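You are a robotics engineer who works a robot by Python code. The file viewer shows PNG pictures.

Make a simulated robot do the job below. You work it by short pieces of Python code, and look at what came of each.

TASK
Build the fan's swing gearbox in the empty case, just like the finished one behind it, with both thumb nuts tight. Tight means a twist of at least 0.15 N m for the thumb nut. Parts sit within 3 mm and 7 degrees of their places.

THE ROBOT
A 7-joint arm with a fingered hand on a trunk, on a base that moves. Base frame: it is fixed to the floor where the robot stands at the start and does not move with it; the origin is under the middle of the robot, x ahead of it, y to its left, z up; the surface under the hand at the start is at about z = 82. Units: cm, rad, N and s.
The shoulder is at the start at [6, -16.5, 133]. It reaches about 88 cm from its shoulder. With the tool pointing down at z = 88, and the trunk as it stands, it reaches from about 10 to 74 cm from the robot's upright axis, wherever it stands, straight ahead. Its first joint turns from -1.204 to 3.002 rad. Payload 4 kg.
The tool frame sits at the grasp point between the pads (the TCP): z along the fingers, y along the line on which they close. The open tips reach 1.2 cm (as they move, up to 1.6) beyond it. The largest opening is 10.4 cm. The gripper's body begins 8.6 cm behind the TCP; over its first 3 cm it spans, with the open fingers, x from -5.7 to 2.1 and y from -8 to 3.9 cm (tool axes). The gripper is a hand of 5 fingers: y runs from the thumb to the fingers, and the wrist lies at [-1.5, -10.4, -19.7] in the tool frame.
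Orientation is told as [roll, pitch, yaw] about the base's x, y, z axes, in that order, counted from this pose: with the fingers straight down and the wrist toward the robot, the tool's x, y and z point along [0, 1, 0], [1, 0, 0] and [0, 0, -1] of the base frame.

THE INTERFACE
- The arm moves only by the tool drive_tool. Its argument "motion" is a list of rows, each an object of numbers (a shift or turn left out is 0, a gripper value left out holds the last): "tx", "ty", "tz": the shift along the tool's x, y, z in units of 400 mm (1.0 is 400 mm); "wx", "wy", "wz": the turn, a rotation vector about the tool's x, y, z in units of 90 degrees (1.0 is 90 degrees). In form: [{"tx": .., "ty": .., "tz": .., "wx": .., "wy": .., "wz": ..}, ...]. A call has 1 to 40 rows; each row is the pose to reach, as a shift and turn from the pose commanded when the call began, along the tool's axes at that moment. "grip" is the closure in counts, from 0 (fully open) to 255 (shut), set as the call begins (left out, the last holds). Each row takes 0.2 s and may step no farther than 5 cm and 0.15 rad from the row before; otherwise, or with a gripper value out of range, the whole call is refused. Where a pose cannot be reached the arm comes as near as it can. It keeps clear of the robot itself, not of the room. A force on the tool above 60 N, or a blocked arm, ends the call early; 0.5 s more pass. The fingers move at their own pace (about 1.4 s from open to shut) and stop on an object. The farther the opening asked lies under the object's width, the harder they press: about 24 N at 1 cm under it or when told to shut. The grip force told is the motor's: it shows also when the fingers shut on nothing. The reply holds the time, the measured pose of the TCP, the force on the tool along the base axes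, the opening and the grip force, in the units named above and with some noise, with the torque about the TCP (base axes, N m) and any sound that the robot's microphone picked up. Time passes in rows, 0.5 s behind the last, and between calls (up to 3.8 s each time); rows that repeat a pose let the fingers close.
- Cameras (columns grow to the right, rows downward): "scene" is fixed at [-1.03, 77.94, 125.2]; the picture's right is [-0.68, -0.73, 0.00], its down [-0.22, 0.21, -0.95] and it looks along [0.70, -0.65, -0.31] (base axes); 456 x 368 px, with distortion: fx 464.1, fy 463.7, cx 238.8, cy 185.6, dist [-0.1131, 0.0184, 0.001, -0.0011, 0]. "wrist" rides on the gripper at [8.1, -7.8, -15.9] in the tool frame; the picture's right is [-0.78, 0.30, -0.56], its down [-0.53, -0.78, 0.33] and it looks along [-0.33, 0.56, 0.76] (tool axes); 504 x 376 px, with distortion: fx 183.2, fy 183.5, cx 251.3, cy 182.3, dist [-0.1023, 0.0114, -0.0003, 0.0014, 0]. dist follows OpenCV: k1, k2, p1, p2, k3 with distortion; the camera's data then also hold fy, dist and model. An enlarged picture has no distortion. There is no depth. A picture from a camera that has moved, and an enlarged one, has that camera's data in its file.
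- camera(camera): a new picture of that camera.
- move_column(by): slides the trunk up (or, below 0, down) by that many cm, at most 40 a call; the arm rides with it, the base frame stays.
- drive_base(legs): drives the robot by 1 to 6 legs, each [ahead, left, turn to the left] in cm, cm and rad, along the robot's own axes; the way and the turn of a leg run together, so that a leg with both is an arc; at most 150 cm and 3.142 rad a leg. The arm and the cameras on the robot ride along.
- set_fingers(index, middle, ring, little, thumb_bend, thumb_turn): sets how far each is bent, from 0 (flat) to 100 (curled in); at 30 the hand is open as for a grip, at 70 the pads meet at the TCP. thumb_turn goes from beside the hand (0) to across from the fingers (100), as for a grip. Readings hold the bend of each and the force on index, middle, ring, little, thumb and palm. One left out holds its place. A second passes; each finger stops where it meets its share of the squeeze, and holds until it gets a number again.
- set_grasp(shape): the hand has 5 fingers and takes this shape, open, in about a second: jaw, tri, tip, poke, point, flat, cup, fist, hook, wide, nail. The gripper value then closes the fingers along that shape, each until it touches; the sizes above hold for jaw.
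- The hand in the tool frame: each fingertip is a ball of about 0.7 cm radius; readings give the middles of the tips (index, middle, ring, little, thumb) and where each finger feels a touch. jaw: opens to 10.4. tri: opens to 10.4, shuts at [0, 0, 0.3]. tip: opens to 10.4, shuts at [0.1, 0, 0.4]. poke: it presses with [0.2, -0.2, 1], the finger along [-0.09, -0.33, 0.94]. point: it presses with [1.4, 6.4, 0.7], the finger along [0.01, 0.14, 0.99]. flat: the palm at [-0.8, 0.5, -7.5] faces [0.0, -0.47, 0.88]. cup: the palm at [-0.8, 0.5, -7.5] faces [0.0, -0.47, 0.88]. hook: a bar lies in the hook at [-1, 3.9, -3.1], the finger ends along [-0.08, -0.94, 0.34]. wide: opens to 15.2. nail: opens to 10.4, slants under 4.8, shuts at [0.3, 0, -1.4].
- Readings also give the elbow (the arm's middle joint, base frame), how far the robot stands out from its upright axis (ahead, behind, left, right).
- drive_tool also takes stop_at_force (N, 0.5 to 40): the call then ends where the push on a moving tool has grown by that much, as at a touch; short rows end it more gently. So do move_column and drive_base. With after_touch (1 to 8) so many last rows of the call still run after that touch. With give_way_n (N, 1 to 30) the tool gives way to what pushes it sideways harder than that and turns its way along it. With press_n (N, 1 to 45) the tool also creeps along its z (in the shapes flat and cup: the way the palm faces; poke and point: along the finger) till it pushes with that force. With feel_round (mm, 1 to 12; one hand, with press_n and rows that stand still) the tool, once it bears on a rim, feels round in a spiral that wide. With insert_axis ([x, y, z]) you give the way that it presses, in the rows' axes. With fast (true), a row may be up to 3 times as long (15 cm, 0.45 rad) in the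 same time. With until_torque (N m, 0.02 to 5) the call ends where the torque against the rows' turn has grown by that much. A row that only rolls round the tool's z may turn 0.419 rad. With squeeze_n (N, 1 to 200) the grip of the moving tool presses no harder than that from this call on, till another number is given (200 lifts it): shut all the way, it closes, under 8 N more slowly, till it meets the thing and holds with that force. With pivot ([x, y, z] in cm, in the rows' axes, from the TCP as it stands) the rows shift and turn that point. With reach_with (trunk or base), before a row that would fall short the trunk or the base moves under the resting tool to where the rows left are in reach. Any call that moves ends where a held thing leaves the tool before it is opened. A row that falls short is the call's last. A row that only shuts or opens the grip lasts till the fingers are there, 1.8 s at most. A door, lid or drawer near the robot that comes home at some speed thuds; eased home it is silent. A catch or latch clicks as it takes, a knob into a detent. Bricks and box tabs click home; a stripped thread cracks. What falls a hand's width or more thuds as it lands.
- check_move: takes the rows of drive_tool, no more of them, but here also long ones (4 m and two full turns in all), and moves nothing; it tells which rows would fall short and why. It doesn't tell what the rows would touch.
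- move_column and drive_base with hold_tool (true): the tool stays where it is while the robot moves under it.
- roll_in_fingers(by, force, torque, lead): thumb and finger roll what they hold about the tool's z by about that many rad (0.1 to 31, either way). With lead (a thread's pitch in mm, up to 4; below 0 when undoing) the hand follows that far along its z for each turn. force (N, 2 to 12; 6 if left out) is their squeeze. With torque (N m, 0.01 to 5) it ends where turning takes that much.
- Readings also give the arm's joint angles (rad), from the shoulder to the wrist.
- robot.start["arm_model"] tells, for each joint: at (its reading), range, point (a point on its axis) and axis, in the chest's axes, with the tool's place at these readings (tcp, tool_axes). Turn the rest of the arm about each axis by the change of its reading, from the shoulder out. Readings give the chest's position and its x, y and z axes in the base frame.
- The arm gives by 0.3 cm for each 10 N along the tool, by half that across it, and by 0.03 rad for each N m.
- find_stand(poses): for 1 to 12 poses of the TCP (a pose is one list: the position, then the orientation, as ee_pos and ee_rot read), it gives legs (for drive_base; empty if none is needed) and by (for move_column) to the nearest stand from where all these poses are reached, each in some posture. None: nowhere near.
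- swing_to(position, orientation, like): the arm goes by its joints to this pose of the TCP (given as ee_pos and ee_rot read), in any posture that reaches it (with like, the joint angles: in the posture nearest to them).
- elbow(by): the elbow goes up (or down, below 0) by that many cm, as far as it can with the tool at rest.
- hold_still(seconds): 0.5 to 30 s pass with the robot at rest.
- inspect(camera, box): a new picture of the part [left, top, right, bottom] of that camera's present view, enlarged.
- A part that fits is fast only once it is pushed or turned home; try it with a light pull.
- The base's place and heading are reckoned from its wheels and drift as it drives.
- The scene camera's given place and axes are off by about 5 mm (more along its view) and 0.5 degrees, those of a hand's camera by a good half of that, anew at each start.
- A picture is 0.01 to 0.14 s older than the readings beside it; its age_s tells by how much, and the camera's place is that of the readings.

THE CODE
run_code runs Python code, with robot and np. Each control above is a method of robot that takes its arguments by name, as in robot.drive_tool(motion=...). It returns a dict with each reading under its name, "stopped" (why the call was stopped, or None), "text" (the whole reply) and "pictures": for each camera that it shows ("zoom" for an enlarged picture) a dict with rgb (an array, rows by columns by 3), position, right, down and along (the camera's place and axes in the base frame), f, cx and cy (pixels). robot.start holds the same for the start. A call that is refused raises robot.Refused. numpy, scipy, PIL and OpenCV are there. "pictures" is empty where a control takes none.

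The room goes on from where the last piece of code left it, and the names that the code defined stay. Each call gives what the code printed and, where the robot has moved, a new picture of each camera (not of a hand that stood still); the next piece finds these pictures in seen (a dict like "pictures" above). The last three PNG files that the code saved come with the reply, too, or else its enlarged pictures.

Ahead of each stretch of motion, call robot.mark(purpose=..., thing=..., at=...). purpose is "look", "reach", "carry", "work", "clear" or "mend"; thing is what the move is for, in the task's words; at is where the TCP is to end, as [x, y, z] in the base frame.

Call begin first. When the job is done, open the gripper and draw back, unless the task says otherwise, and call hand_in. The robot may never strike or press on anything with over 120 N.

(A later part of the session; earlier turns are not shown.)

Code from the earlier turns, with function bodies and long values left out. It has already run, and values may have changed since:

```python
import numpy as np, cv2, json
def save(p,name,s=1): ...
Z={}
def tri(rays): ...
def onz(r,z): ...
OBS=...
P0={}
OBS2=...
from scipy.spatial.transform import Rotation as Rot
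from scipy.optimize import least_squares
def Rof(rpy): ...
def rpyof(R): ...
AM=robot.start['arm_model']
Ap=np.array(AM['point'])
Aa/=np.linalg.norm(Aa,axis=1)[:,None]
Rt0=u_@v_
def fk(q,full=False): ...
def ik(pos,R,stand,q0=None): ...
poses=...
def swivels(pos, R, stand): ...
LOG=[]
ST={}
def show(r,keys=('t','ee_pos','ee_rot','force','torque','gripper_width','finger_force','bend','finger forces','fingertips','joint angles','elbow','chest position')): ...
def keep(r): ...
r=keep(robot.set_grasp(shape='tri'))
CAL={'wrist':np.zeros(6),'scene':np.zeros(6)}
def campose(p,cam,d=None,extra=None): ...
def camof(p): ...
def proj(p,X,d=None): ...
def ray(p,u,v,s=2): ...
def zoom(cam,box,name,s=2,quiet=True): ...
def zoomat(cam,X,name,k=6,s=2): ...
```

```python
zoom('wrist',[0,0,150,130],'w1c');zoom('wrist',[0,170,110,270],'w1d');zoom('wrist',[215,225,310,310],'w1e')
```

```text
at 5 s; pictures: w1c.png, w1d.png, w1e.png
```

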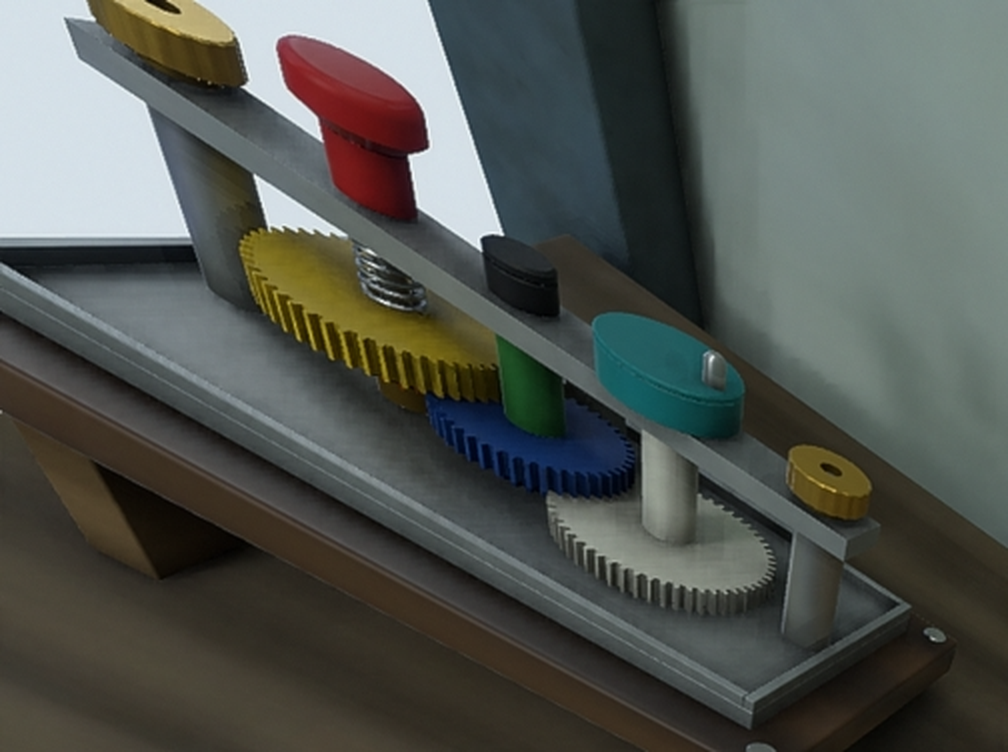

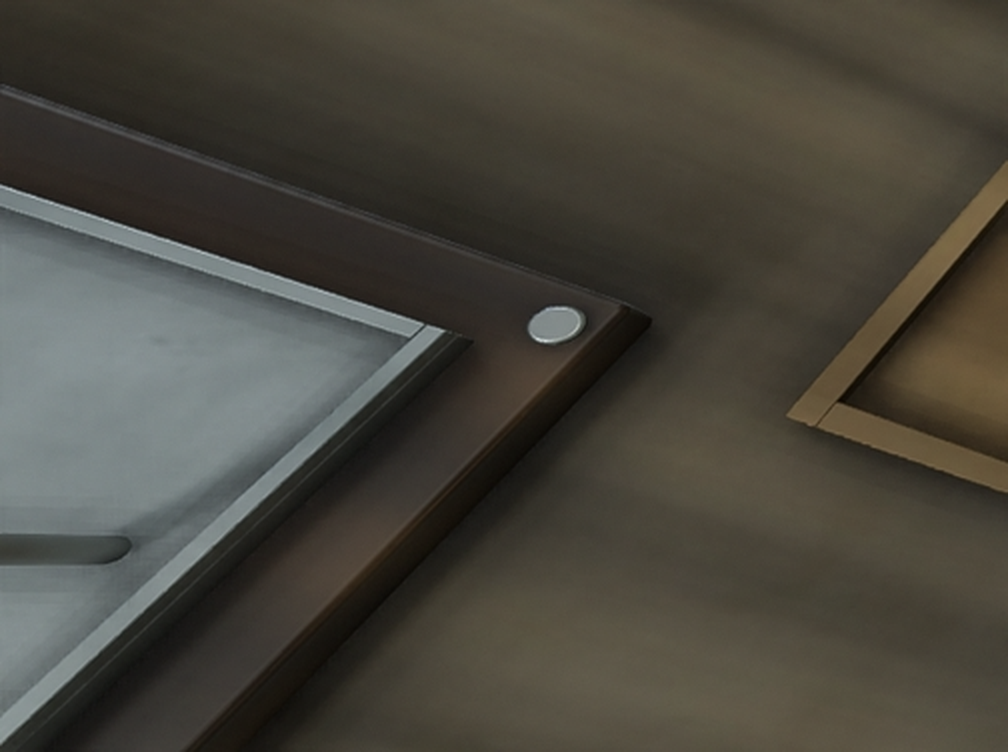

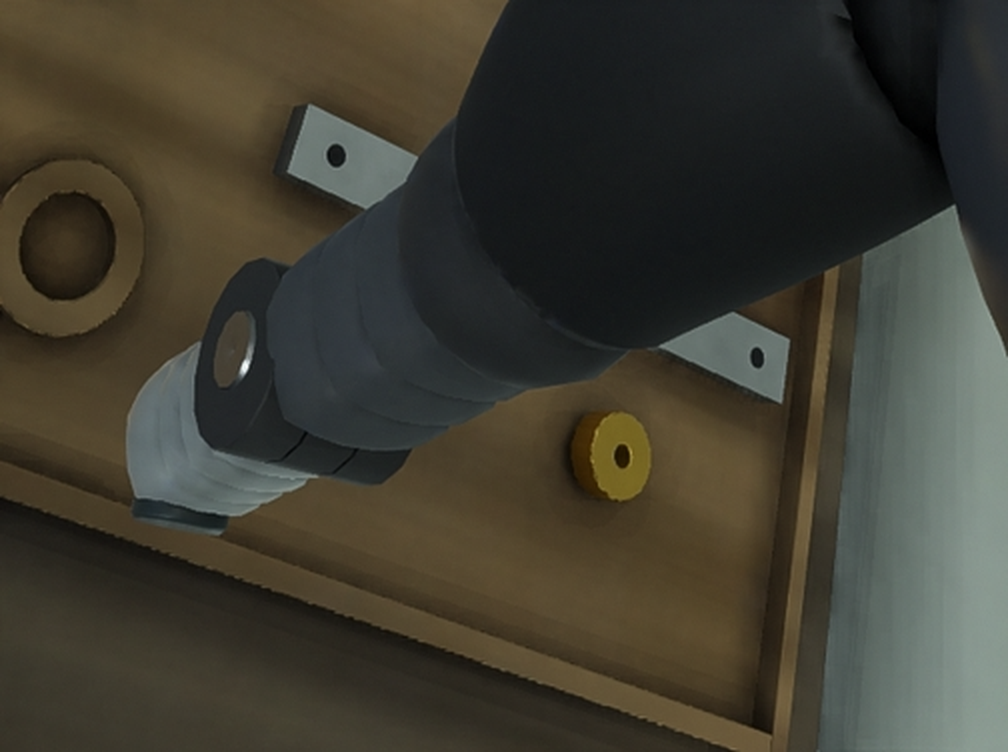

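```python
for n,p in Z.items():
    p.setdefault('cam',camof(p)); p.setdefault('view',0)
OB=[]
for k,o in list(OBS.items())+list(OBS2.items()):
    if k in('screwFR','tabNR','tabFR','mlegR','red','teal','spring','wormL','trayFR','mcaseNR','trayNL','caseFR','sh1','sh2','sh3','mpin'): continue
    for n,u,v in o: OB.append((k,n,u,v))
def add(n,**pts):
    for k,(u,v) in pts.items(): OB.append((k,n,u,v))
add('w1a',sh1b=(371,216),sh2b=(524,316),sh3b=(664,408),white=(393,503),nut1=(587,611),bush=(429,170))
add('w1b',yellow=(330,287),black=(573,448),nut1=(793,84))
add('w1c',mnutR=(830,470),mblack=(520,255),mscrewFR=(934,635))
add('w_model',mscrewFR=(869,530))
add('w1d',screwFR=(557,324),studRb=(112,548)); add('w_case0',screwFR=(489,352))
add('w1e',b1=(336,155),b5=(757,357),nut2=(623,456))
# shaft groove centres
add('s_tray_a',g1=(95,228),g2=(299,165),g3=(491,105)); add('w_tray_a',g1=(409,119),g2=(591,251),g3=(759,372)); add('w1a',g1=(424,102),g2=(593,218),g3=(746,324))
SAMEZ=[['sh1b','sh2b','sh3b'],['g1','g2','g3'],['b1','b2','b4','b5'],['nut1','nut2'],['spA','spB']]
VERT=[]
PT=dict(P0); VD={}
TOOLOBS=[]  # (image name,u,v,tool point,sigma_cm)
def BA(verbose=True):
    from collections import Counter
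    cnt=Counter(o[0] for o in OB); names=[k for k in cnt if cnt[k]>=2]
    obs=[o for o in OB if o[0] in names]
    views=sorted({Z[o[1]]['view'] for o in obs if Z[o[1]]['cam']=='wrist'})
    for k in names:
        if k not in PT: PT[k]=tri([ray(Z[n],u,v) for kk,n,u,v in obs if kk==k])[0]
    x0=np.r_[CAL['wrist'],CAL['scene'],np.concatenate([VD.get(v,np.zeros(6)) for v in views]),np.concatenate([PT[k] for k in names])]
    base={n:campose(Z[n],Z[n]['cam'],np.zeros(6)) for n in {o[1] for o in obs}}
    def res(x,detail=False):
        cw,cs=x[:6],x[6:12];vd={v:x[12+6*i:18+6*i] for i,v in enumerate(views)};X=dict(zip(names,x[12+6*len(views):].reshape(-1,3)))
        out=[cw/np.r_[[.2]*3,[.004]*3],cs/np.r_[[.6]*3,[.01]*3]]
        for v in views: out.append(vd[v]/(np.array([.6,.6,.06,.0015,.0015,.01]) if v==0 else np.array([.05,.05,.05,.0015,.0015,.0015])))
        pose={}
        for n,(o,R) in base.items():
            d=cw if Z[n]['cam']=='wrist' else cs
            o2=o+R@d[:3];R2=R@Rot.from_rotvec(d[3:]).as_matrix()
            if Z[n]['cam']=='wrist':
                e=vd[Z[n]['view']];o2=o2+e[:3];R2=Rot.from_rotvec(e[3:]).as_matrix()@R2
            pose[n]=(o2,R2)
        rr=[]
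        for k,n,u,v in obs:
            o,R=pose[n];c=(X[k]-o)@R;p=Z[n]
            rr.append([2*(p['cx']+p['f']*c[0]/c[2])-u,2*(p['cy']+p['f']*c[1]/c[2])-v])
        rr=np.array(rr);out.append(rr.ravel()/1.2)
        for g in SAMEZ:
            z=np.array([X[k][2] for k in g if k in X])
            if len(z)>1: out.append((z-z.mean())/.01)
        for a,b in VERT:
            if a in X and b in X: out.append((X[a]-X[b])[:2]/.015)
        if detail: return cw,cs,vd,X,rr
        return np.concatenate(out)
    s=least_squares(res,x0,loss='soft_l1',f_scale=2,x_scale='jac')
    cw,cs,vd,X,rr=res(s.x,True);CAL['wrist']=cw;CAL['scene']=cs;VD.update(vd);PT.update(X)
    C=np.linalg.inv(s.jac.T@s.jac);sd=np.sqrt(np.diag(C))
    if verbose:
        print('wrist',cw.round(4).tolist(),'sd',sd[:6].round(4).tolist());print('scene',cs.round(4).tolist(),'sd',sd[6:12].round(4).tolist())
        for v in views: print(v,vd[v].round(4).tolist())
        print('rms',np.sqrt((rr**2).mean()).round(2),[(o[0],o[1],r.round(1).tolist()) for o,r in zip(obs,rr) if np.abs(r).max()>2.5])
        for i,k in enumerate(names): print(k,X[k].round(2),sd[12+6*len(views)+3*i:][:3].round(2))
BA()
```

```text
wrist [-0.0602, -0.0143, 0.0016, -0.0011, -0.0005, 0.0029] sd [0.1977, 0.1929, 0.1939, 0.0029, 0.0025, 0.0031]
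scene [0.3286, -0.3857, 0.2829, 0.0074, -0.0097, 0.0004] sd [0.3472, 0.265, 0.5031, 0.0017, 0.0036, 0.0019]
0 [0.093, -0.1426, 0.035, 0.0012, -0.0006, 0.0048]
3 [-0.001, 0.0044, -0.026, -0.001, 0.0007, -0.0005]
rms 0.46 [('mblack', 'w_model', [0.1, -2.6])]
sh1b [79.45 20.86 84.47] [0.3  0.23 0.31]
sh2b [79.62 15.88 84.48] [0.31 0.24 0.31]
sh3b [79.81 10.91 84.48] [0.31 0.24 0.31]
white [72.13 15.95 84.2 ] [0.27 0.23 0.31]
nut1 [72.22 10.04 84.6 ] [0.28 0.23 0.31]
bush [82.2 20.5 84.3] [0.32 0.24 0.31]
wsl [81.47 -7.06 86.93] [0.33 0.3  0.3 ]
spA [ 83.11 -14.85  87.86] [0.35 0.34 0.3 ]
gsl [ 79.69 -16.04  86.  ] [0.34 0.34 0.31]
blue [73.12 -8.05 85.08] [0.3  0.29 0.31]
orange [ 69.66 -17.69  84.23] [0.3  0.33 0.32]
spB [61.29 -4.37 87.86] [0.25 0.26 0.3 ]
nut2 [ 61.65 -12.49  84.6 ] [0.27 0.3  0.31]
b1 [65.2  -1.86 84.1 ] [0.26 0.26 0.31]
b2 [65.36 -5.73 84.1 ] [0.27 0.27 0.31]
b4 [ 65.62 -12.69  84.1 ] [0.28 0.3  0.31]
b5 [ 65.79 -17.05  84.1 ] [0.29 0.32 0.31]
yellow [62.05 16.84 84.3 ] [0.24 0.21 0.31]
black [61.19 10.47 84.46] [0.24 0.22 0.31]
studRb [49.73 29.33 85.07] [0.22 0.21 0.3 ]
mnutR [74.83 30.56 95.48] [0.28 0.23 0.26]
mblack [74.42 38.59 95.4 ] [0.28 0.25 0.26]
mscrewNR [68.13 28.28 89.62] [0.26 0.22 0.28]
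mscrewFR [78.04 28.71 87.24] [0.34 0.26 0.35]
screwFR [54.98 27.55 84.57] [0.23 0.22 0.33]
g1 [79.43 20.86 89.86] [0.3  0.23 0.28]
g2 [79.63 15.88 89.86] [0.3  0.24 0.28]
g3 [79.83 10.89 89.86] [0.3  0.24 0.28]
at 5 s; pictures: none, as the robot has not moved
```

```python
from scipy.spatial.transform import Slerp
CMD={'p':np.array([62.67,7.86,102.29]),'R':Rof([0,0.001,0.005])}
def Ry(y): return Rof([0,0,y])
def rows_of(poses):
    p0,Rc=CMD['p'],CMD['R'];rows=[]
    for p,R in poses:
        t=Rc.T@(np.array(p)-p0)/40;w=Rot.from_matrix(Rc.T@R).as_rotvec()/(np.pi/2)
        rows.append(dict(tx=float(t[0]),ty=float(t[1]),tz=float(t[2]),wx=float(w[0]),wy=float(w[1]),wz=float(w[2])))
    return rows
def plan(wps,R=None,vmax=4.2,acc=1.6,blend=3.0,rspan=(0,1),wmax=0.13):
    """smooth path through waypoints (corners rounded), orientation slerped over a span of the path"""
    P=[CMD['p']]+[np.array(w,float) for w in wps];R=CMD['R'] if R is None else R
    pts=[P[0]]
    for i in range(1,len(P)-1):
        a,b,c=P[i-1],P[i],P[i+1];la,lc=np.linalg.norm(b-a),np.linalg.norm(c-b)
        bl=blend[i-1] if np.ndim(blend) else blend
        s=b+(a-b)/max(la,1e-6)*min(bl,la*(.5 if i>1 else .9));e=b+(c-b)/max(lc,1e-6)*min(bl,lc*(.5 if i<len(P)-2 else .9))
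        for t in np.linspace(0,1,12): pts.append((1-t)**2*s+2*t*(1-t)*b+t*t*e)
    pts.append(P[-1]);pts=np.array(pts)
    L=np.r_[0,np.cumsum(np.linalg.norm(np.diff(pts,axis=0),axis=1)+1e-9)];T=L[-1]
    rv=Rot.from_matrix(R@CMD['R'].T).as_rotvec();ang=np.linalg.norm(rv)
    for n in range(1,41):
        ramp=min(n/2,max(1,vmax/acc));k=np.arange(n)+.5
        v=np.minimum(1,np.minimum(k,n-k)/ramp);s=np.cumsum(v)/v.sum()
        f=np.clip((s-rspan[0])/(rspan[1]-rspan[0]),0,1)
        ds=np.diff(np.r_[0,s,1])*T
        if ds.max()<=vmax and np.abs(np.diff(np.r_[0,ds])).max()<=acc*1.05 and (np.diff(np.r_[0,f])*ang).max()<=wmax: break
    else: raise Exception('too long')
    return [(np.array([np.interp(si*T,L,pts[:,j]) for j in range(3)]),Rot.from_rotvec(rv*fi).as_matrix()@CMD['R']) for si,fi in zip(s,f)]
def brief(r):
    ex=[l for l in r['text'].split('\n') if l.split(':')[0] not in('t','ee_pos','ee_rot','force','torque','gripper_width','finger_force','shape','bend','finger forces','fingertips','joint angles','elbow','trunk travel left (down, up)','robot x, y, heading','stands out','chest position','chest axes')]
    print('t',r['t'],'pos',r['ee_pos'],'rot',r['ee_rot'],'cmd',CMD['p'].round(2),rpyof(CMD['R']).round(3),'F',r['force'],'T',r['torque'],'w',r['gripper_width'],'ff',r['finger_force'],r['finger forces'],'chest z',r['chest position'][2],ex)
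def run(poses,gain=.3,**kw):
    r=keep(robot.drive_tool(motion=rows_of(poses),**kw))
    mp,mR=np.array(r['ee_pos']),Rof(r['ee_rot'])
    if r['stopped'] or 'press_n' in kw or 'give_way_n' in kw:
        CMD['p']=mp-np.array(r['force'])*np.array([.015,.015,.03])*(np.linalg.norm(r['force'])>2);CMD['R']=poses[-1][1] if np.linalg.norm(Rot.from_matrix(mR@poses[-1][1].T).as_rotvec())<.02 else mR
    else:
        p,R=poses[-1];free=np.linalg.norm(r['force'])<2
        CMD['p']=np.array(p)+gain*free*(mp-p);CMD['R']=Rot.from_rotvec(gain*free*Rot.from_matrix(mR@R.T).as_rotvec()).as_matrix()@R
    LOG[-1]['cmd']=np.array(poses[-1][0]);brief(r);return r
def go(wps,R=None,vmax=4.2,acc=1.6,blend=3.0,rspan=(0,1),**kw):
    return run(plan(wps,R,vmax,acc,blend,rspan),**kw)
def chk(wps,R=None,**kw): print(robot.check_move(motion=rows_of(plan(wps,R,**kw)))['text'])
def gw(w): return int(round(255*(1-w/10.4)))
Y45=0.80
chk([[76,10.9,97],[79.8,10.9,92.6]],Ry(Y45))
r=go([[77,10.9,97],[79.8,10.9,92.6]],Ry(Y45),grip=gw(3.0))
print(r['fingertips'],r['joint angles'],r['elbow'])
```

```text
every row is in reach
fingertips at the last pose, as now bent (base frame): [[83.0, 15.8, 92.2], [84.3, 14.7, 92.1], [80.9, 8.8, 97.5], [81.5, 7.7, 98.2], [75.5, 6.8, 92.3]]
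t 7.8 pos [79.52, 11.07, 92.46] rot [0.003, 0.001, 0.804] cmd [79.72 10.95 92.56] [0.001 0.    0.801] F [-0.8, -0.1, -0.9] T [0.0, 0.01, 0.02] w 2.89 ff 0.1 [0.0, 0.0, 0.1, 0.0, 0.0, 0.1] chest z 123.9 ["joints allow a turn about the tool's z of: [2.269, -0.873]"]
[[0.85, 2.17, 0.41], [-0.86, 2.07, 0.32], [-2.48, -0.68, -5.42], [-3.62, -0.79, -6.16], [-0.01, -2.38, 0.35]] [0.869, 0.216, -0.466, 1.166, 0.792, -1.311, -0.443] [43.6, -7.01, 103.85]
at 8 s; pictures: scene, wrist
```

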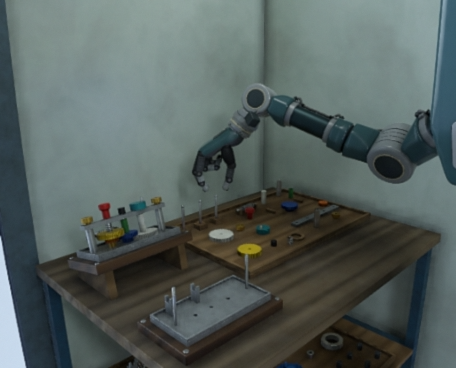

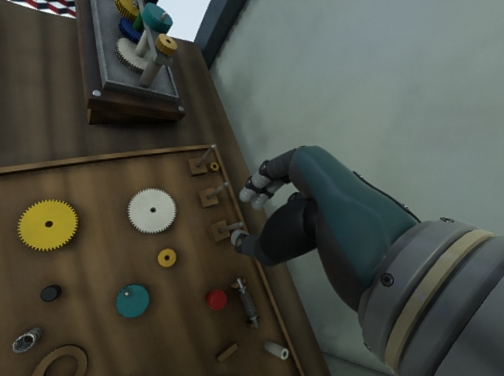

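```python
p=seen['wrist']; o,R=campose(p,'wrist',np.zeros(6)); 
Rt=Rof(ST['ee_rot']); print('cam in tool',Rt.T@(o-np.array(ST['ee_pos'])), (Rt.T@R).T)
p=Z['W0']; o,R=campose(p,'wrist',np.zeros(6)); Rt=Rof(robot.start['ee_rot']); print('cam in tool',Rt.T@(o-np.array(robot.start['ee_pos'])), (Rt.T@R).T)
zoom('wrist',[175,135,290,255],'w2a');zoom('wrist',[10,180,190,325],'w2b');zoom('scene',[178,155,254,225],'s2hand')
```

```text
cam in tool [  8.19   -7.736 -15.938] [[-0.776  0.296 -0.557]
 [-0.535 -0.776  0.334]
 [-0.333  0.557  0.761]]
cam in tool [  8.216  -7.907 -15.788] [[-0.776  0.293 -0.558]
 [-0.533 -0.778  0.333]
 [-0.336  0.556  0.76 ]]
at 8 s; pictures: w2a.png, w2b.png, s2hand.png
```

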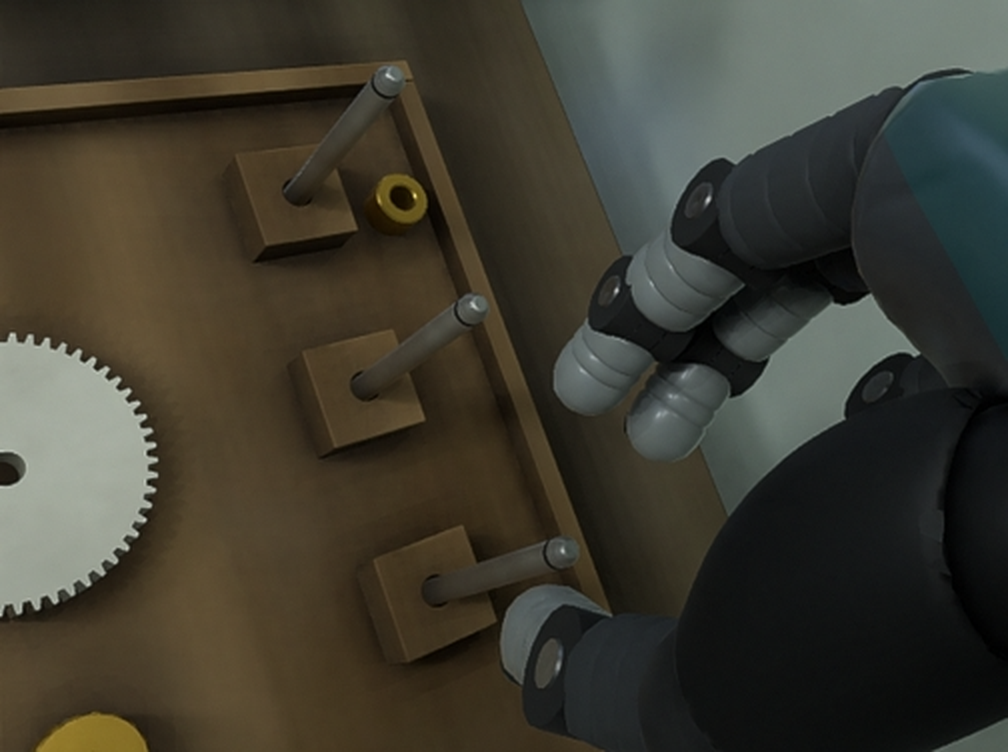

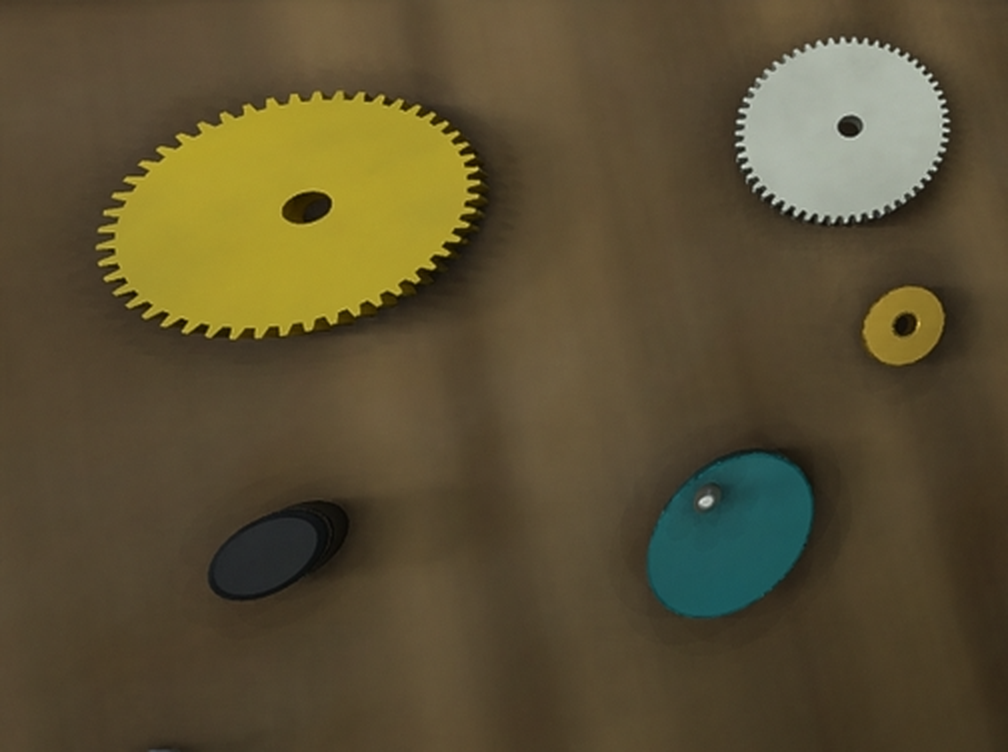

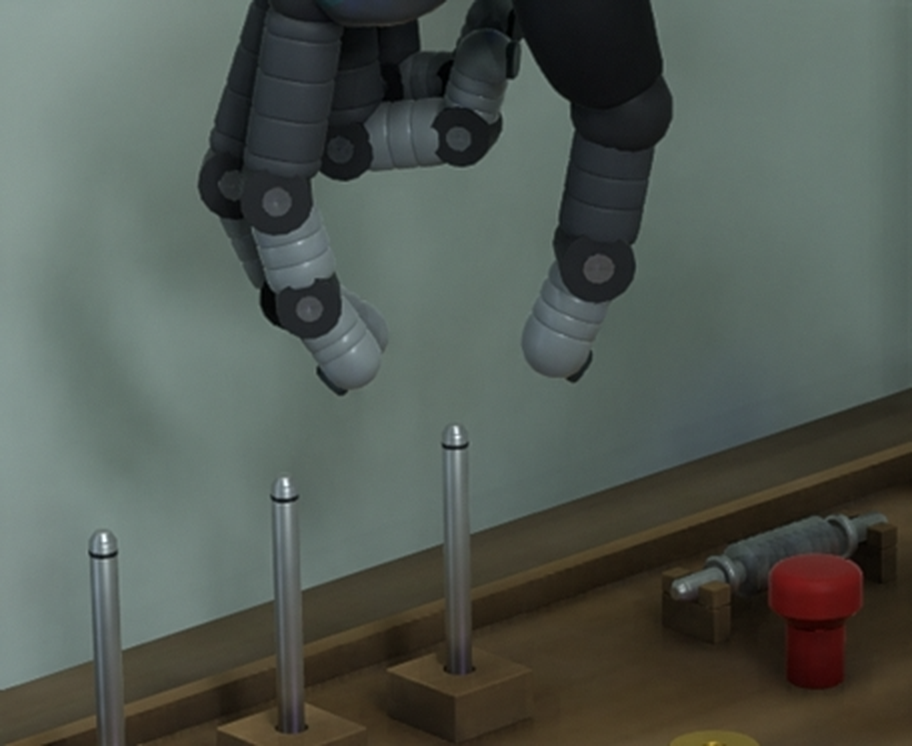

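```python
zoom('wrist',[75,0,215,130],'w2c');zoom('wrist',[195,270,300,376],'w2d')
```

```text
at 8 s; pictures: w2c.png, w2d.png
```

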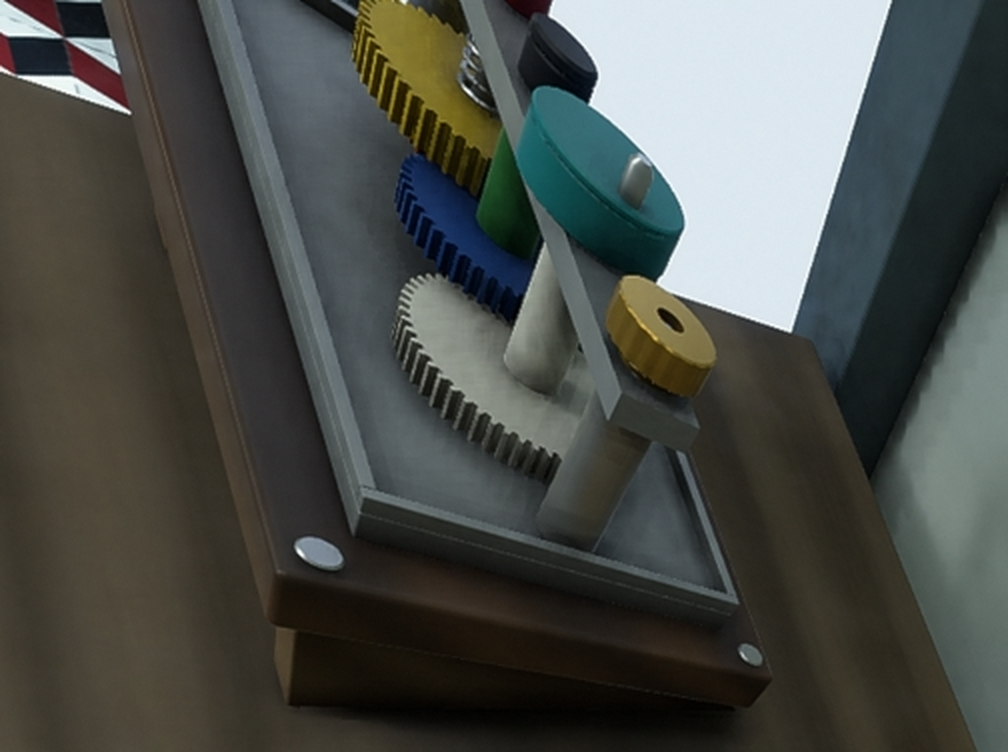

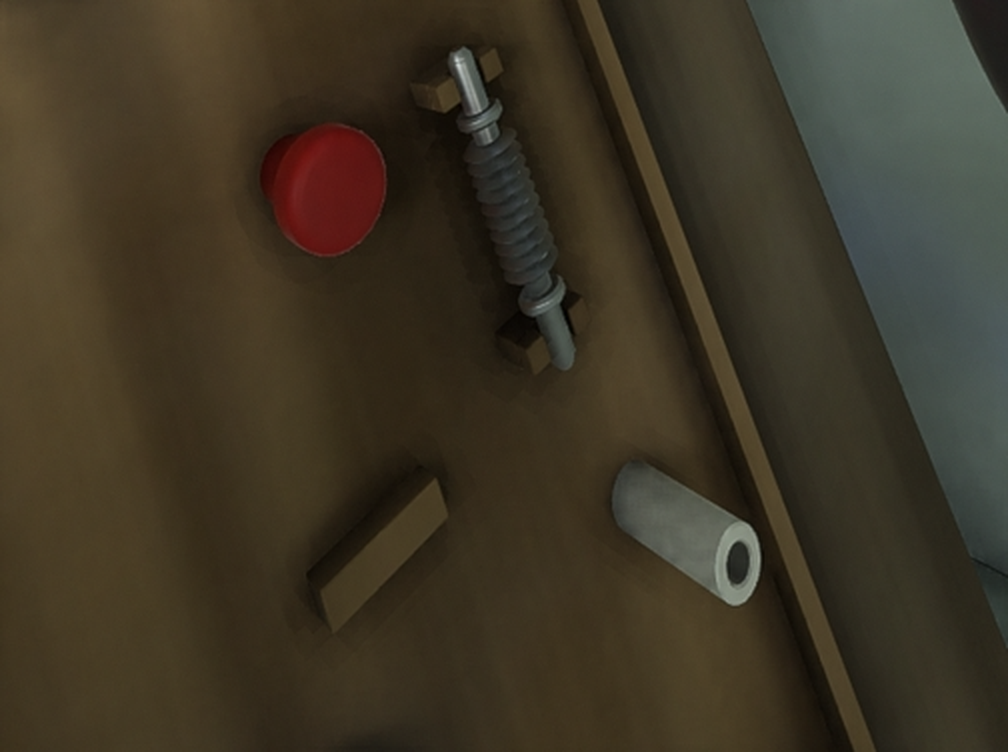

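```python
TC=[]  # samples of nominal camera pose in the tool frame
def tcs(p,r):
    o,R=campose(p,'wrist',np.zeros(6)); Rt=Rof(r['ee_rot']); TC.append((Rt.T@(o-np.array(r['ee_pos'])),Rt.T@R))
tcs(Z['W0'],robot.start);tcs(Z['w1a'],LOG[2]);tcs(Z['w2a'],LOG[3])
def TCm():
    t=np.mean([a for a,b in TC],0);t=np.clip(t,np.array([8.1,-7.8,-15.9])-.05,np.array([8.1,-7.8,-15.9])+.05)
    return t,Rot.from_matrix([b for a,b in TC]).mean().as_matrix()
def toolpose(p):
    o,R=campose(p,'wrist',np.zeros(6));t,Rc=TCm();Rt=R@Rc.T
    return o-Rt@t,Rt
add('w2a',sh1b=(298,192),sh2b=(366,385),sh3b=(437,590),bush=(402,196),g1=(386,84),g2=(469,311),g3=(558,554))
add('w2b',yellow=(307,207),white=(850,126),nut1=(904,324),black=(264,556))
add('w2c',mnutR=(671,320),mscrewNR=(319,553),mscrewFR=(750,654))
add('w2d',wsl=(738,562))
add('w2a',idx2=(594,375),mid2=(667,420),thb2=(551,636));add('s2hand',idx2=(352,359),thb2=(556,343))
TOOLPT={'idx2':('w2a',[0.85,2.17,0.41]),'mid2':('w2a',[-0.86,2.07,0.32]),'thb2':('w2a',[-0.01,-2.38,0.35])}
VSIG=np.array([.05,.05,.05,.0015,.0015,.0015])
def BA(verbose=True,showp=None):
    from collections import Counter
    cnt=Counter(o[0] for o in OB); names=[k for k in cnt if cnt[k]>=2 or k in TOOLPT]
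    obs=[o for o in OB if o[0] in names]
    views=sorted({Z[o[1]]['view'] for o in obs if Z[o[1]]['cam']=='wrist'})
    tp={k:toolpose(Z[n]) for k,(n,t) in TOOLPT.items()}
    for k in names:
        if k not in PT: PT[k]=tp[k][0]+tp[k][1]@np.array(TOOLPT[k][1]) if k in TOOLPT else tri([ray(Z[n],u,v) for kk,n,u,v in obs if kk==k])[0]
    x0=np.r_[CAL['wrist'],CAL['scene'],np.concatenate([VD.get(v,np.zeros(6)) for v in views]),np.concatenate([PT[k] for k in names])]
    imgs=sorted({o[1] for o in obs});base=[campose(Z[n],Z[n]['cam'],np.zeros(6)) for n in imgs]
    Bo=np.array([b[0] for b in base]);BR=np.array([b[1] for b in base]);isw=np.array([Z[n]['cam']=='wrist' for n in imgs])
    vi=np.array([views.index(Z[n]['view']) if Z[n]['cam']=='wrist' else 0 for n in imgs])
    oi=np.array([imgs.index(o[1]) for o in obs]);ok=np.array([names.index(o[0]) for o in obs]);uv=np.array([o[2:] for o in obs],float)
    K=np.array([[Z[o[1]]['f'],Z[o[1]]['cx'],Z[o[1]]['cy']] for o in obs]);sg=np.array([3. if o[0] in TOOLPT else 1.0 for o in obs])
    vs=np.array([[.6,.6,.06,.0015,.0015,.01] if v==0 else VSIG for v in views])
    def res(x,detail=False):
        cw,cs=x[:6],x[6:12];E=x[12:12+6*len(views)].reshape(-1,6);XX=x[12+6*len(views):].reshape(-1,3);X=dict(zip(names,XX))
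        out=[cw/np.r_[[.2]*3,[.004]*3],cs/np.r_[[.6]*3,[.01]*3],(E/vs).ravel()]
        D=np.where(isw[:,None],cw,cs);e=E[vi]*isw[:,None]
        o2=Bo+np.einsum('nij,nj->ni',BR,D[:,:3])+e[:,:3];R2=Rot.from_rotvec(e[:,3:]).as_matrix()@BR@Rot.from_rotvec(D[:,3:]).as_matrix()
        c=np.einsum('nj,nji->ni',XX[ok]-o2[oi],R2[oi]);rr=2*(K[:,1:]+K[:,:1]*c[:,:2]/c[:,2:])-uv
        out.append((rr/sg[:,None]).ravel())
        for g in SAMEZ:
            z=np.array([X[k][2] for k in g if k in X])
            if len(z)>1: out.append((z-z.mean())/.01)
        for a,b in VERT:
            if a in X and b in X: out.append((X[a]-X[b])[:2]/.015)
        for k,(n,t) in TOOLPT.items():
            ee=E[views.index(Z[n]['view'])];oc=np.array(Z[n]['position'])
            out.append((X[k]-(oc+ee[:3]+Rot.from_rotvec(ee[3:]).apply(tp[k][0]+tp[k][1]@np.array(t)-oc)))/.06)
        if detail: return cw,cs,dict(zip(views,E)),X,rr
        return np.concatenate(out)
    s=least_squares(res,x0,loss='soft_l1',f_scale=2,x_scale='jac')
    cw,cs,vd,X,rr=res(s.x,True);CAL['wrist']=cw;CAL['scene']=cs;VD.update(vd);PT.update(X)
    C=np.linalg.inv(s.jac.T@s.jac);sd=np.sqrt(np.diag(C))
    if verbose:
        print('wrist',cw.round(4).tolist(),'sd',sd[:6].round(4).tolist());print('scene',cs.round(4).tolist(),'sd',sd[6:12].round(4).tolist())
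        for v in views: print(v,vd[v].round(4).tolist())
        print('rms',np.sqrt((rr**2).mean()).round(2),[(o[0],o[1],r.round(1).tolist()) for o,r in zip(obs,rr) if np.abs(r).max()>2.5])
        for i,k in enumerate(names):
            if showp is None or k in showp: print(k,X[k].round(2),sd[12+6*len(views)+3*i:][:3].round(2))
BA()
tp_,tR=toolpose(Z['w2a']);print(tp_,rpyof(tR))
for k in TOOLPT: print(k,tR.T@(PT[k]-tp_),TOOLPT[k][1])
```

```text
wrist [0.1082, 0.1033, 0.4402, -0.0006, 0.0016, 0.0042] sd [0.0544, 0.0572, 0.0866, 0.0021, 0.0019, 0.0025]
scene [0.4358, -0.2534, 0.4418, 0.0073, -0.0103, 0.0004] sd [0.2901, 0.1557, 0.3115, 0.0013, 0.0029, 0.0015]
0 [0.0473, -0.1696, 0.0609, 0.0016, -0.0006, 0.0057]
3 [-0.0056, 0.0067, -0.0118, -0.0005, 0.0003, 0.0006]
4 [0.0048, -0.0013, -0.0277, -0.0006, -0.0004, -0.0012]
rms 0.6 [('mblack', 'w_model', [-0.1, -3.2]), ('idx2', 's2hand', [-3.4, -0.7])]
sh1b [79.83 20.52 84.13] [0.08 0.07 0.1 ]
sh2b [80.01 15.53 84.13] [0.08 0.07 0.1 ]
sh3b [80.19 10.54 84.13] [0.08 0.07 0.1 ]
white [72.47 15.59 83.85] [0.07 0.06 0.1 ]
nut1 [72.54  9.67 84.27] [0.07 0.06 0.1 ]
bush [82.59 20.16 83.96] [0.09 0.07 0.1 ]
wsl [81.88 -7.49 86.57] [0.11 0.1  0.1 ]
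spA [ 83.5  -15.32  87.54] [0.14 0.13 0.09]
gsl [ 80.07 -16.51  85.66] [0.13 0.13 0.1 ]
blue [73.46 -8.49 84.74] [0.1 0.1 0.1]
orange [ 69.99 -18.15  83.89] [0.13 0.13 0.11]
spB [61.57 -4.78 87.54] [0.09 0.09 0.09]
nut2 [ 61.94 -12.92  84.27] [0.11 0.11 0.1 ]
b1 [65.51 -2.26 83.77] [0.09 0.08 0.1 ]
b2 [65.67 -6.15 83.77] [0.09 0.09 0.1 ]
b4 [ 65.93 -13.13  83.77] [0.11 0.11 0.1 ]
b5 [ 66.09 -17.51  83.77] [0.12 0.12 0.1 ]
yellow [62.35 16.49 83.95] [0.07 0.07 0.1 ]
black [61.46 10.1  84.15] [0.07 0.07 0.1 ]
studRb [50.   29.   84.72] [0.1 0.1 0.1]
mnutR [75.17 30.26 95.18] [0.08 0.08 0.08]
mblack [74.76 38.32 95.1 ] [0.1  0.1  0.09]
mscrewNR [68.45 27.96 89.29] [0.08 0.08 0.09]
mscrewFR [78.52 28.47 86.77] [0.1  0.1  0.13]
screwFR [55.26 27.24 84.2 ] [0.09 0.1  0.14]
g1 [79.81 20.53 89.54] [0.08 0.07 0.09]
g2 [80.01 15.53 89.54] [0.08 0.07 0.09]
g3 [80.2  10.52 89.54] [0.08 0.07 0.09]
idx2 [80.46 13.3  92.12] [0.07 0.07 0.07]
mid2 [81.64 12.11 92.21] [0.07 0.07 0.07]
thb2 [77.94  9.44 92.2 ] [0.07 0.06 0.07]
[79.579 11.197 92.554] [0.003 0.    0.805]
idx2 [0.819 2.125 0.436] [0.85, 2.17, 0.41]
mid2 [-0.854  2.092  0.341] [-0.86, 2.07, 0.32]
thb2 [-0.036 -2.4    0.357] [-0.01, -2.38, 0.35]
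at 8 s; pictures: none, as the robot has not moved
```

```python
def now(sync=True):
    p=dict(robot.camera(camera='wrist')['pictures']['wrist']);p['cam']='wrist'
    t,R=toolpose(p)
    if sync: CMD['p']=t.copy();CMD['R']=R.copy()
    return t,R
def run(poses,**kw):
    r=keep(robot.drive_tool(motion=rows_of(poses),**kw))
    p=r['pictures'].get('wrist') or robot.camera(camera='wrist')['pictures']['wrist']
    if np.linalg.norm(r['force'])<3: tcs(p,r)
    t,R=toolpose(p);LOG[-1]['cmd']=np.array(poses[-1][0]);LOG[-1]['camtool']=(t,R)
    print('aim',np.round(poses[-1][0],2),rpyof(poses[-1][1]).round(3),'| cam',t.round(2),rpyof(R).round(3))
    CMD['p']=t.copy();CMD['R']=R.copy()
    brief(r);return r
def brief(r):
    ex=[l for l in r['text'].split('\n') if l.split(':')[0] not in('t','ee_pos','ee_rot','force','torque','gripper_width','finger_force','shape','bend','finger forces','fingertips','joint angles','elbow','trunk travel left (down, up)','robot x, y, heading','stands out','chest position','chest axes',"joints allow a turn about the tool's z of")]
    print('   t',r['t'],'ee',r['ee_pos'],r['ee_rot'],'F',r['force'],'T',r['torque'],'w',r['gripper_width'],'ff',r['finger_force'],r['finger forces'],'cz',r['chest position'][2],ex)
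now()
R=Ry(Y45);tgt=np.array([80.19,10.53,88.0])-R@np.array([0,0.1,0])
robot.mark(purpose='reach',thing='first shaft',at=tgt.tolist())
r=go([tgt+[0,0,3.0],tgt],R,vmax=2.0,acc=1.0,blend=1.5)
print(now(False));print(r['fingertips'])
zoomat('wrist',tgt,'w3a',k=5);zoomat('scene',tgt,'s3a')
```

```text
aim [80.12 10.46 88.  ] [0.  0.  0.8] | cam [80.13 10.43 88.07] [-0.004 -0.     0.796]
   t 9.3 ee [79.94, 10.43, 87.94] [-0.005, -0.001, 0.795] F [-0.5, 0.2, -0.1] T [-0.01, 0.03, 0.02] w 2.89 ff 0.1 [0.1, 0.0, 0.0, 0.1, 0.0, 0.0] cz 123.9 []
(array([80.131, 10.426, 88.069]), array([[-0.714,  0.7  ,  0.003],
       [ 0.7  ,  0.714, -0.002],
       [-0.004,  0.   , -1.   ]]))
[[0.85, 2.17, 0.41], [-0.86, 2.07, 0.32], [-2.48, -0.68, -5.42], [-3.62, -0.79, -6.16], [-0.01, -2.38, 0.35]]
at 9 s; pictures: scene, wrist, w3a.png, s3a.png
```

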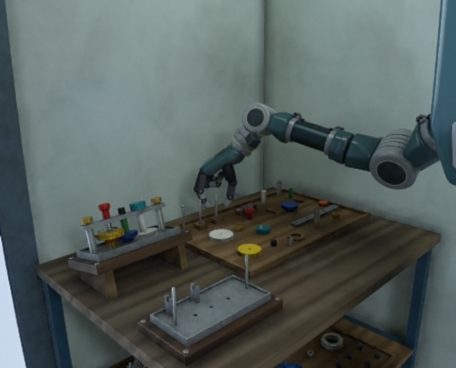

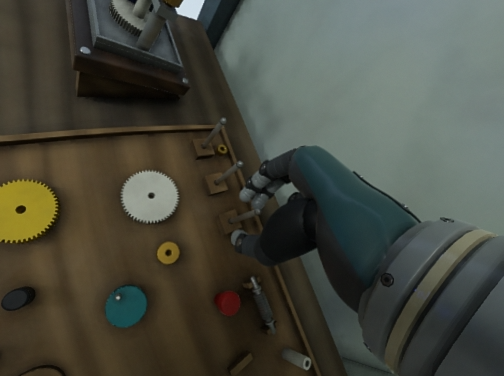

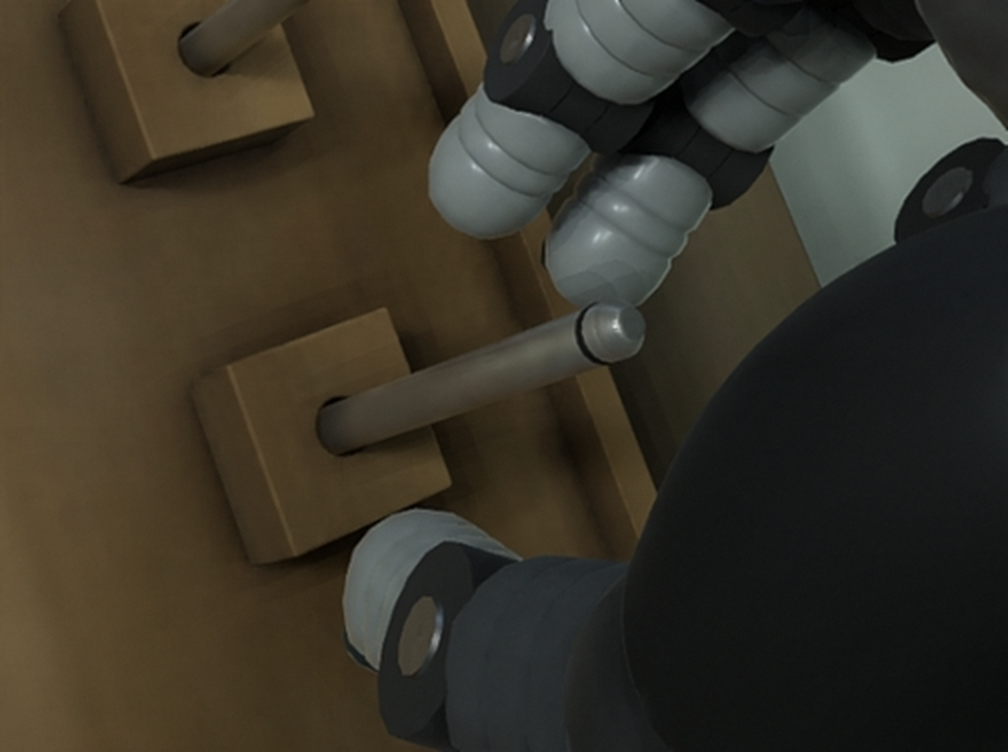

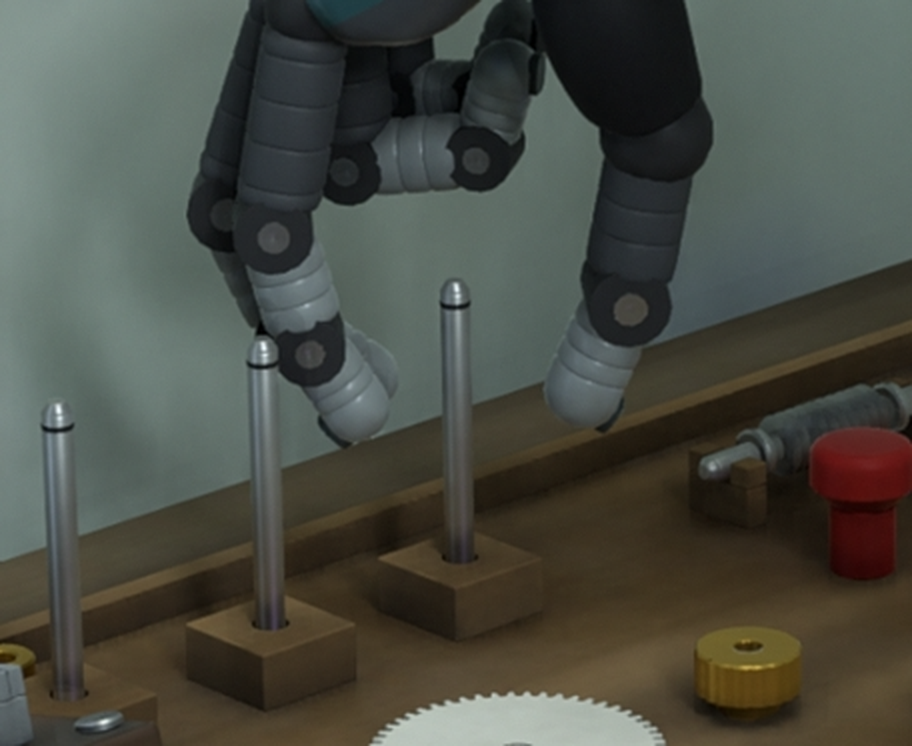

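```python
def grip(g,**kw):
    return run([(CMD['p'].copy(),CMD['R'].copy())],grip=g,**kw)
print('pred g3',2*proj(Z['w3a'],PT['g3']),'pred base',2*proj(Z['w3a'],PT['sh3b']))
r=grip(255,squeeze_n=8)
print(r['text'])
zoomat('wrist',tgt,'w4a',k=5);zoomat('scene',tgt,'s4a')
```

```text
pred g3 [594.123 334.131] pred base [335.392 425.635]
aim [80.13 10.43 88.07] [-0.004 -0.     0.796] | cam [80.14 10.4  88.04] [-0.004 -0.     0.795]
   t 11.0 ee [79.99, 10.4, 87.95] [-0.005, -0.001, 0.795] F [0.6, -1.0, 0.1] T [-0.01, -0.02, 0.0] w 0.0 ff 5.7 [1.5, 2.2, 0.0, 0.0, 2.0, 0.0] cz 123.9 ['mean force: [0.04, 0.09, 0.11]', 'touch: [[0.23, 0.61, -1.22], [-0.37, 0.39, 0.15], -, -, [-0.17, 0.08, 0.16]]']
t: 11.0
ee_pos: [79.99, 10.4, 87.95]
ee_rot: [-0.005, -0.001, 0.795]
force: [0.6, -1.0, 0.1]
mean force: [0.04, 0.09, 0.11]
torque: [-0.01, -0.02, 0.0]
gripper_width: 0.0
finger_force: 5.7
shape: tri
bend: [71.0, 71.0, 96.0, 97.0, 71.0, 100.0]
finger forces: [1.5, 2.2, 0.0, 0.0, 2.0, 0.0]
fingertips: [[0.84, -0.05, 0.27], [-0.81, 0.15, 0.25], [-2.47, -0.7, -5.66], [-3.77, -0.84, -6.24], [0.04, -0.46, 0.19]]
touch: [[0.23, 0.61, -1.22], [-0.37, 0.39, 0.15], -, -, [-0.17, 0.08, 0.16]]
joint angles: [0.833, 0.208, -0.469, 1.08, 0.787, -1.211, -0.508]
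elbow: [43.03, -6.4, 102.63]
joints allow a turn about the tool's z of: [2.269, -0.698]
trunk travel left (down, up): [-73.5, 17.5]
robot x, y, heading: [11.16, 15.65, 0.01]
stands out: [75.1, 24.0, 24.0, 30.0]
chest position: [11.41, 15.59, 123.9]
chest axes: [[1.0, 0.0061, -0.0033], [-0.0061, 1.0, 0.0017], [0.0033, -0.0017, 1.0]]
at 11 s; pictures: scene, wrist, w4a.png, s4a.png
```

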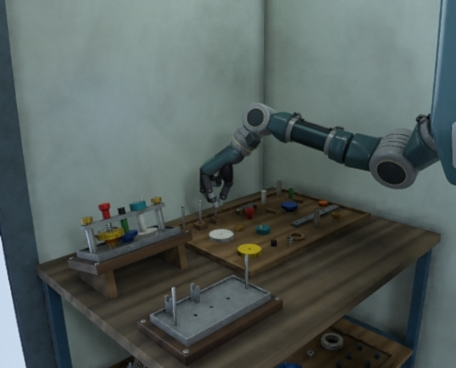

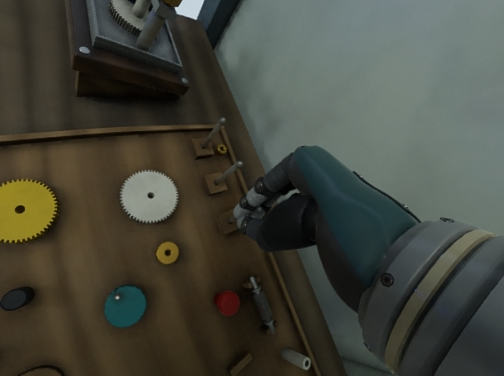

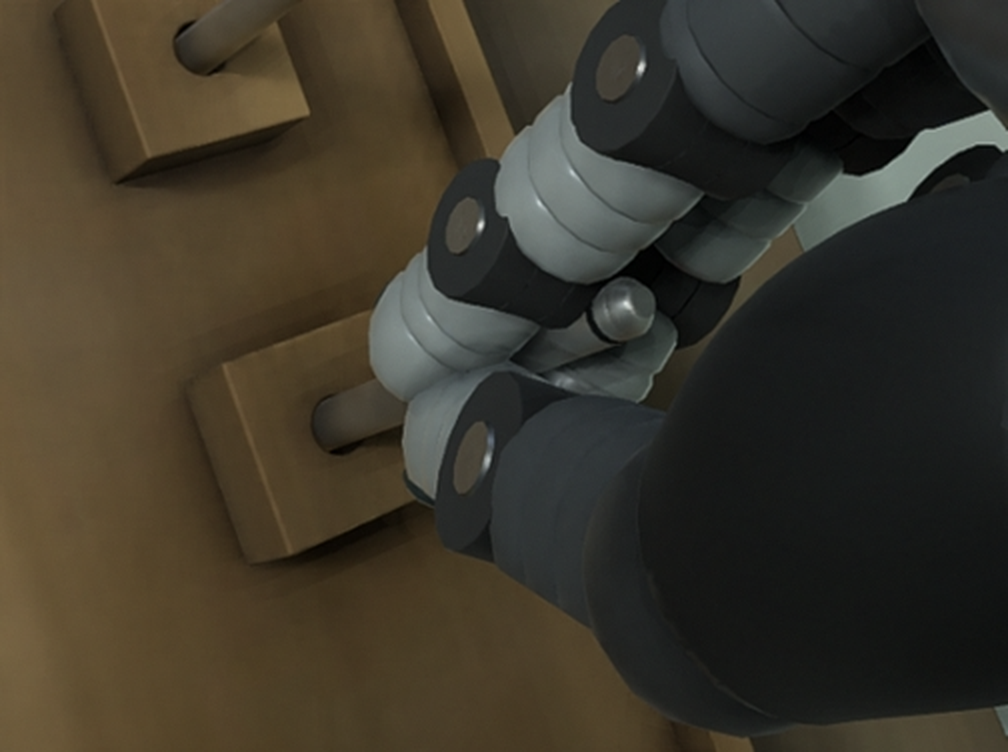

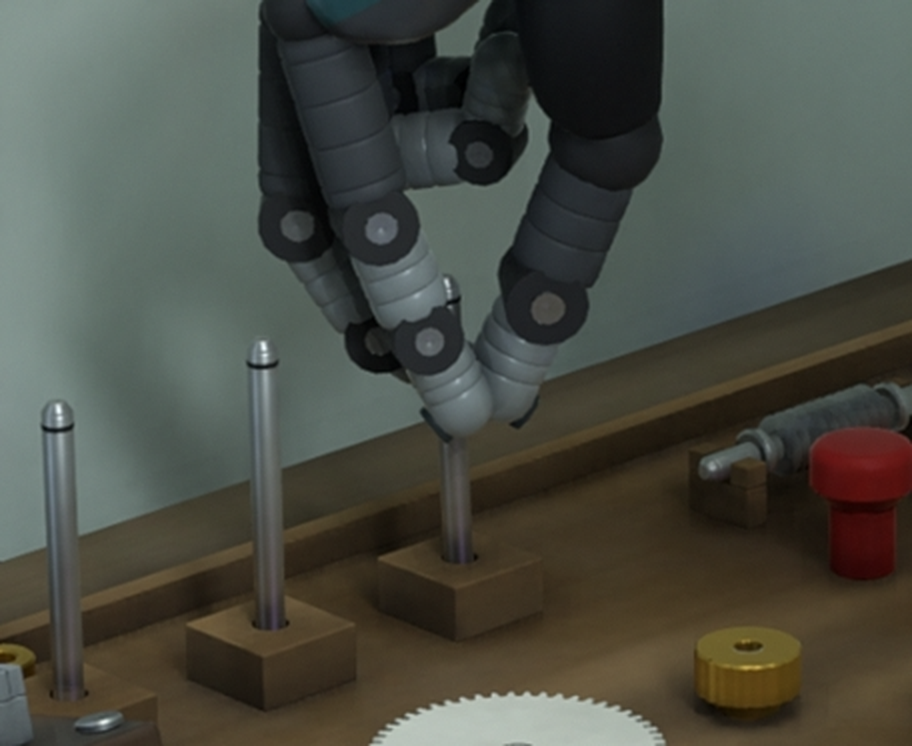

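```python
robot.mark(purpose='mend',thing='first shaft',at=(tgt+[0,0,2.2]).tolist())
p0=CMD['p'].copy();R=Ry(Y45)
r=run([(p0,CMD['R'])]*3+[(p0+[0,0,z],R) for z in (.5,1.5,2.2)],grip=gw(3.5))
r=keep(robot.set_grasp(shape='tip'));print(r['text'])
print(now())
zoomat('wrist',tgt,'w5a',k=3);zoomat('scene',tgt+[0,0,3],'s5a',k=5)
```

```text
aim [80.14 10.4  90.24] [0.  0.  0.8] | cam [80.14 10.33 90.13] [-0.003  0.     0.803]
   t 13.2 ee [80.19, 10.27, 90.1] [-0.003, 0.0, 0.802] F [-0.5, 0.0, -0.2] T [0.01, 0.0, 0.01] w 3.59 ff 0.0 [0.1, 0.0, 0.0, 0.0, 0.0, 0.0] cz 123.9 []
t: 14.1
ee_pos: [80.18, 10.32, 90.14]
ee_rot: [-0.003, 0.0, 0.802]
force: [0.7, -0.7, -0.1]
torque: [0.01, 0.02, 0.05]
gripper_width: 9.25
finger_force: 0.0
shape: tip
bend: [30.0, 91.0, 95.0, 96.0, 34.0, 98.0]
finger forces: [0.0, 0.0, 0.0, 0.1, 0.0, 0.0]
fingertips: [[0.18, 5.87, 0.17], [-0.85, -0.34, -4.52], [-2.49, -0.72, -5.63], [-3.59, -0.94, -6.22], [0.0, -5.98, 0.27]]
joint angles: [0.857, 0.213, -0.464, 1.103, 0.796, -1.257, -0.496]
elbow: [43.74, -6.69, 103.34]
trunk travel left (down, up): [-73.5, 17.5]
robot x, y, heading: [11.16, 15.65, 0.01]
stands out: [75.2, 24.0, 24.0, 30.2]
chest position: [11.4, 15.59, 123.9]
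chest axes: [[1.0, 0.0061, -0.0032], [-0.0061, 1.0, 0.0017], [0.0033, -0.0017, 1.0]]
(array([80.119, 10.377, 90.169]), array([[-0.72 ,  0.694,  0.002],
       [ 0.694,  0.72 , -0.003],
       [-0.003, -0.   , -1.   ]]))
at 14 s; pictures: scene, wrist, w5a.png, s5a.png
```

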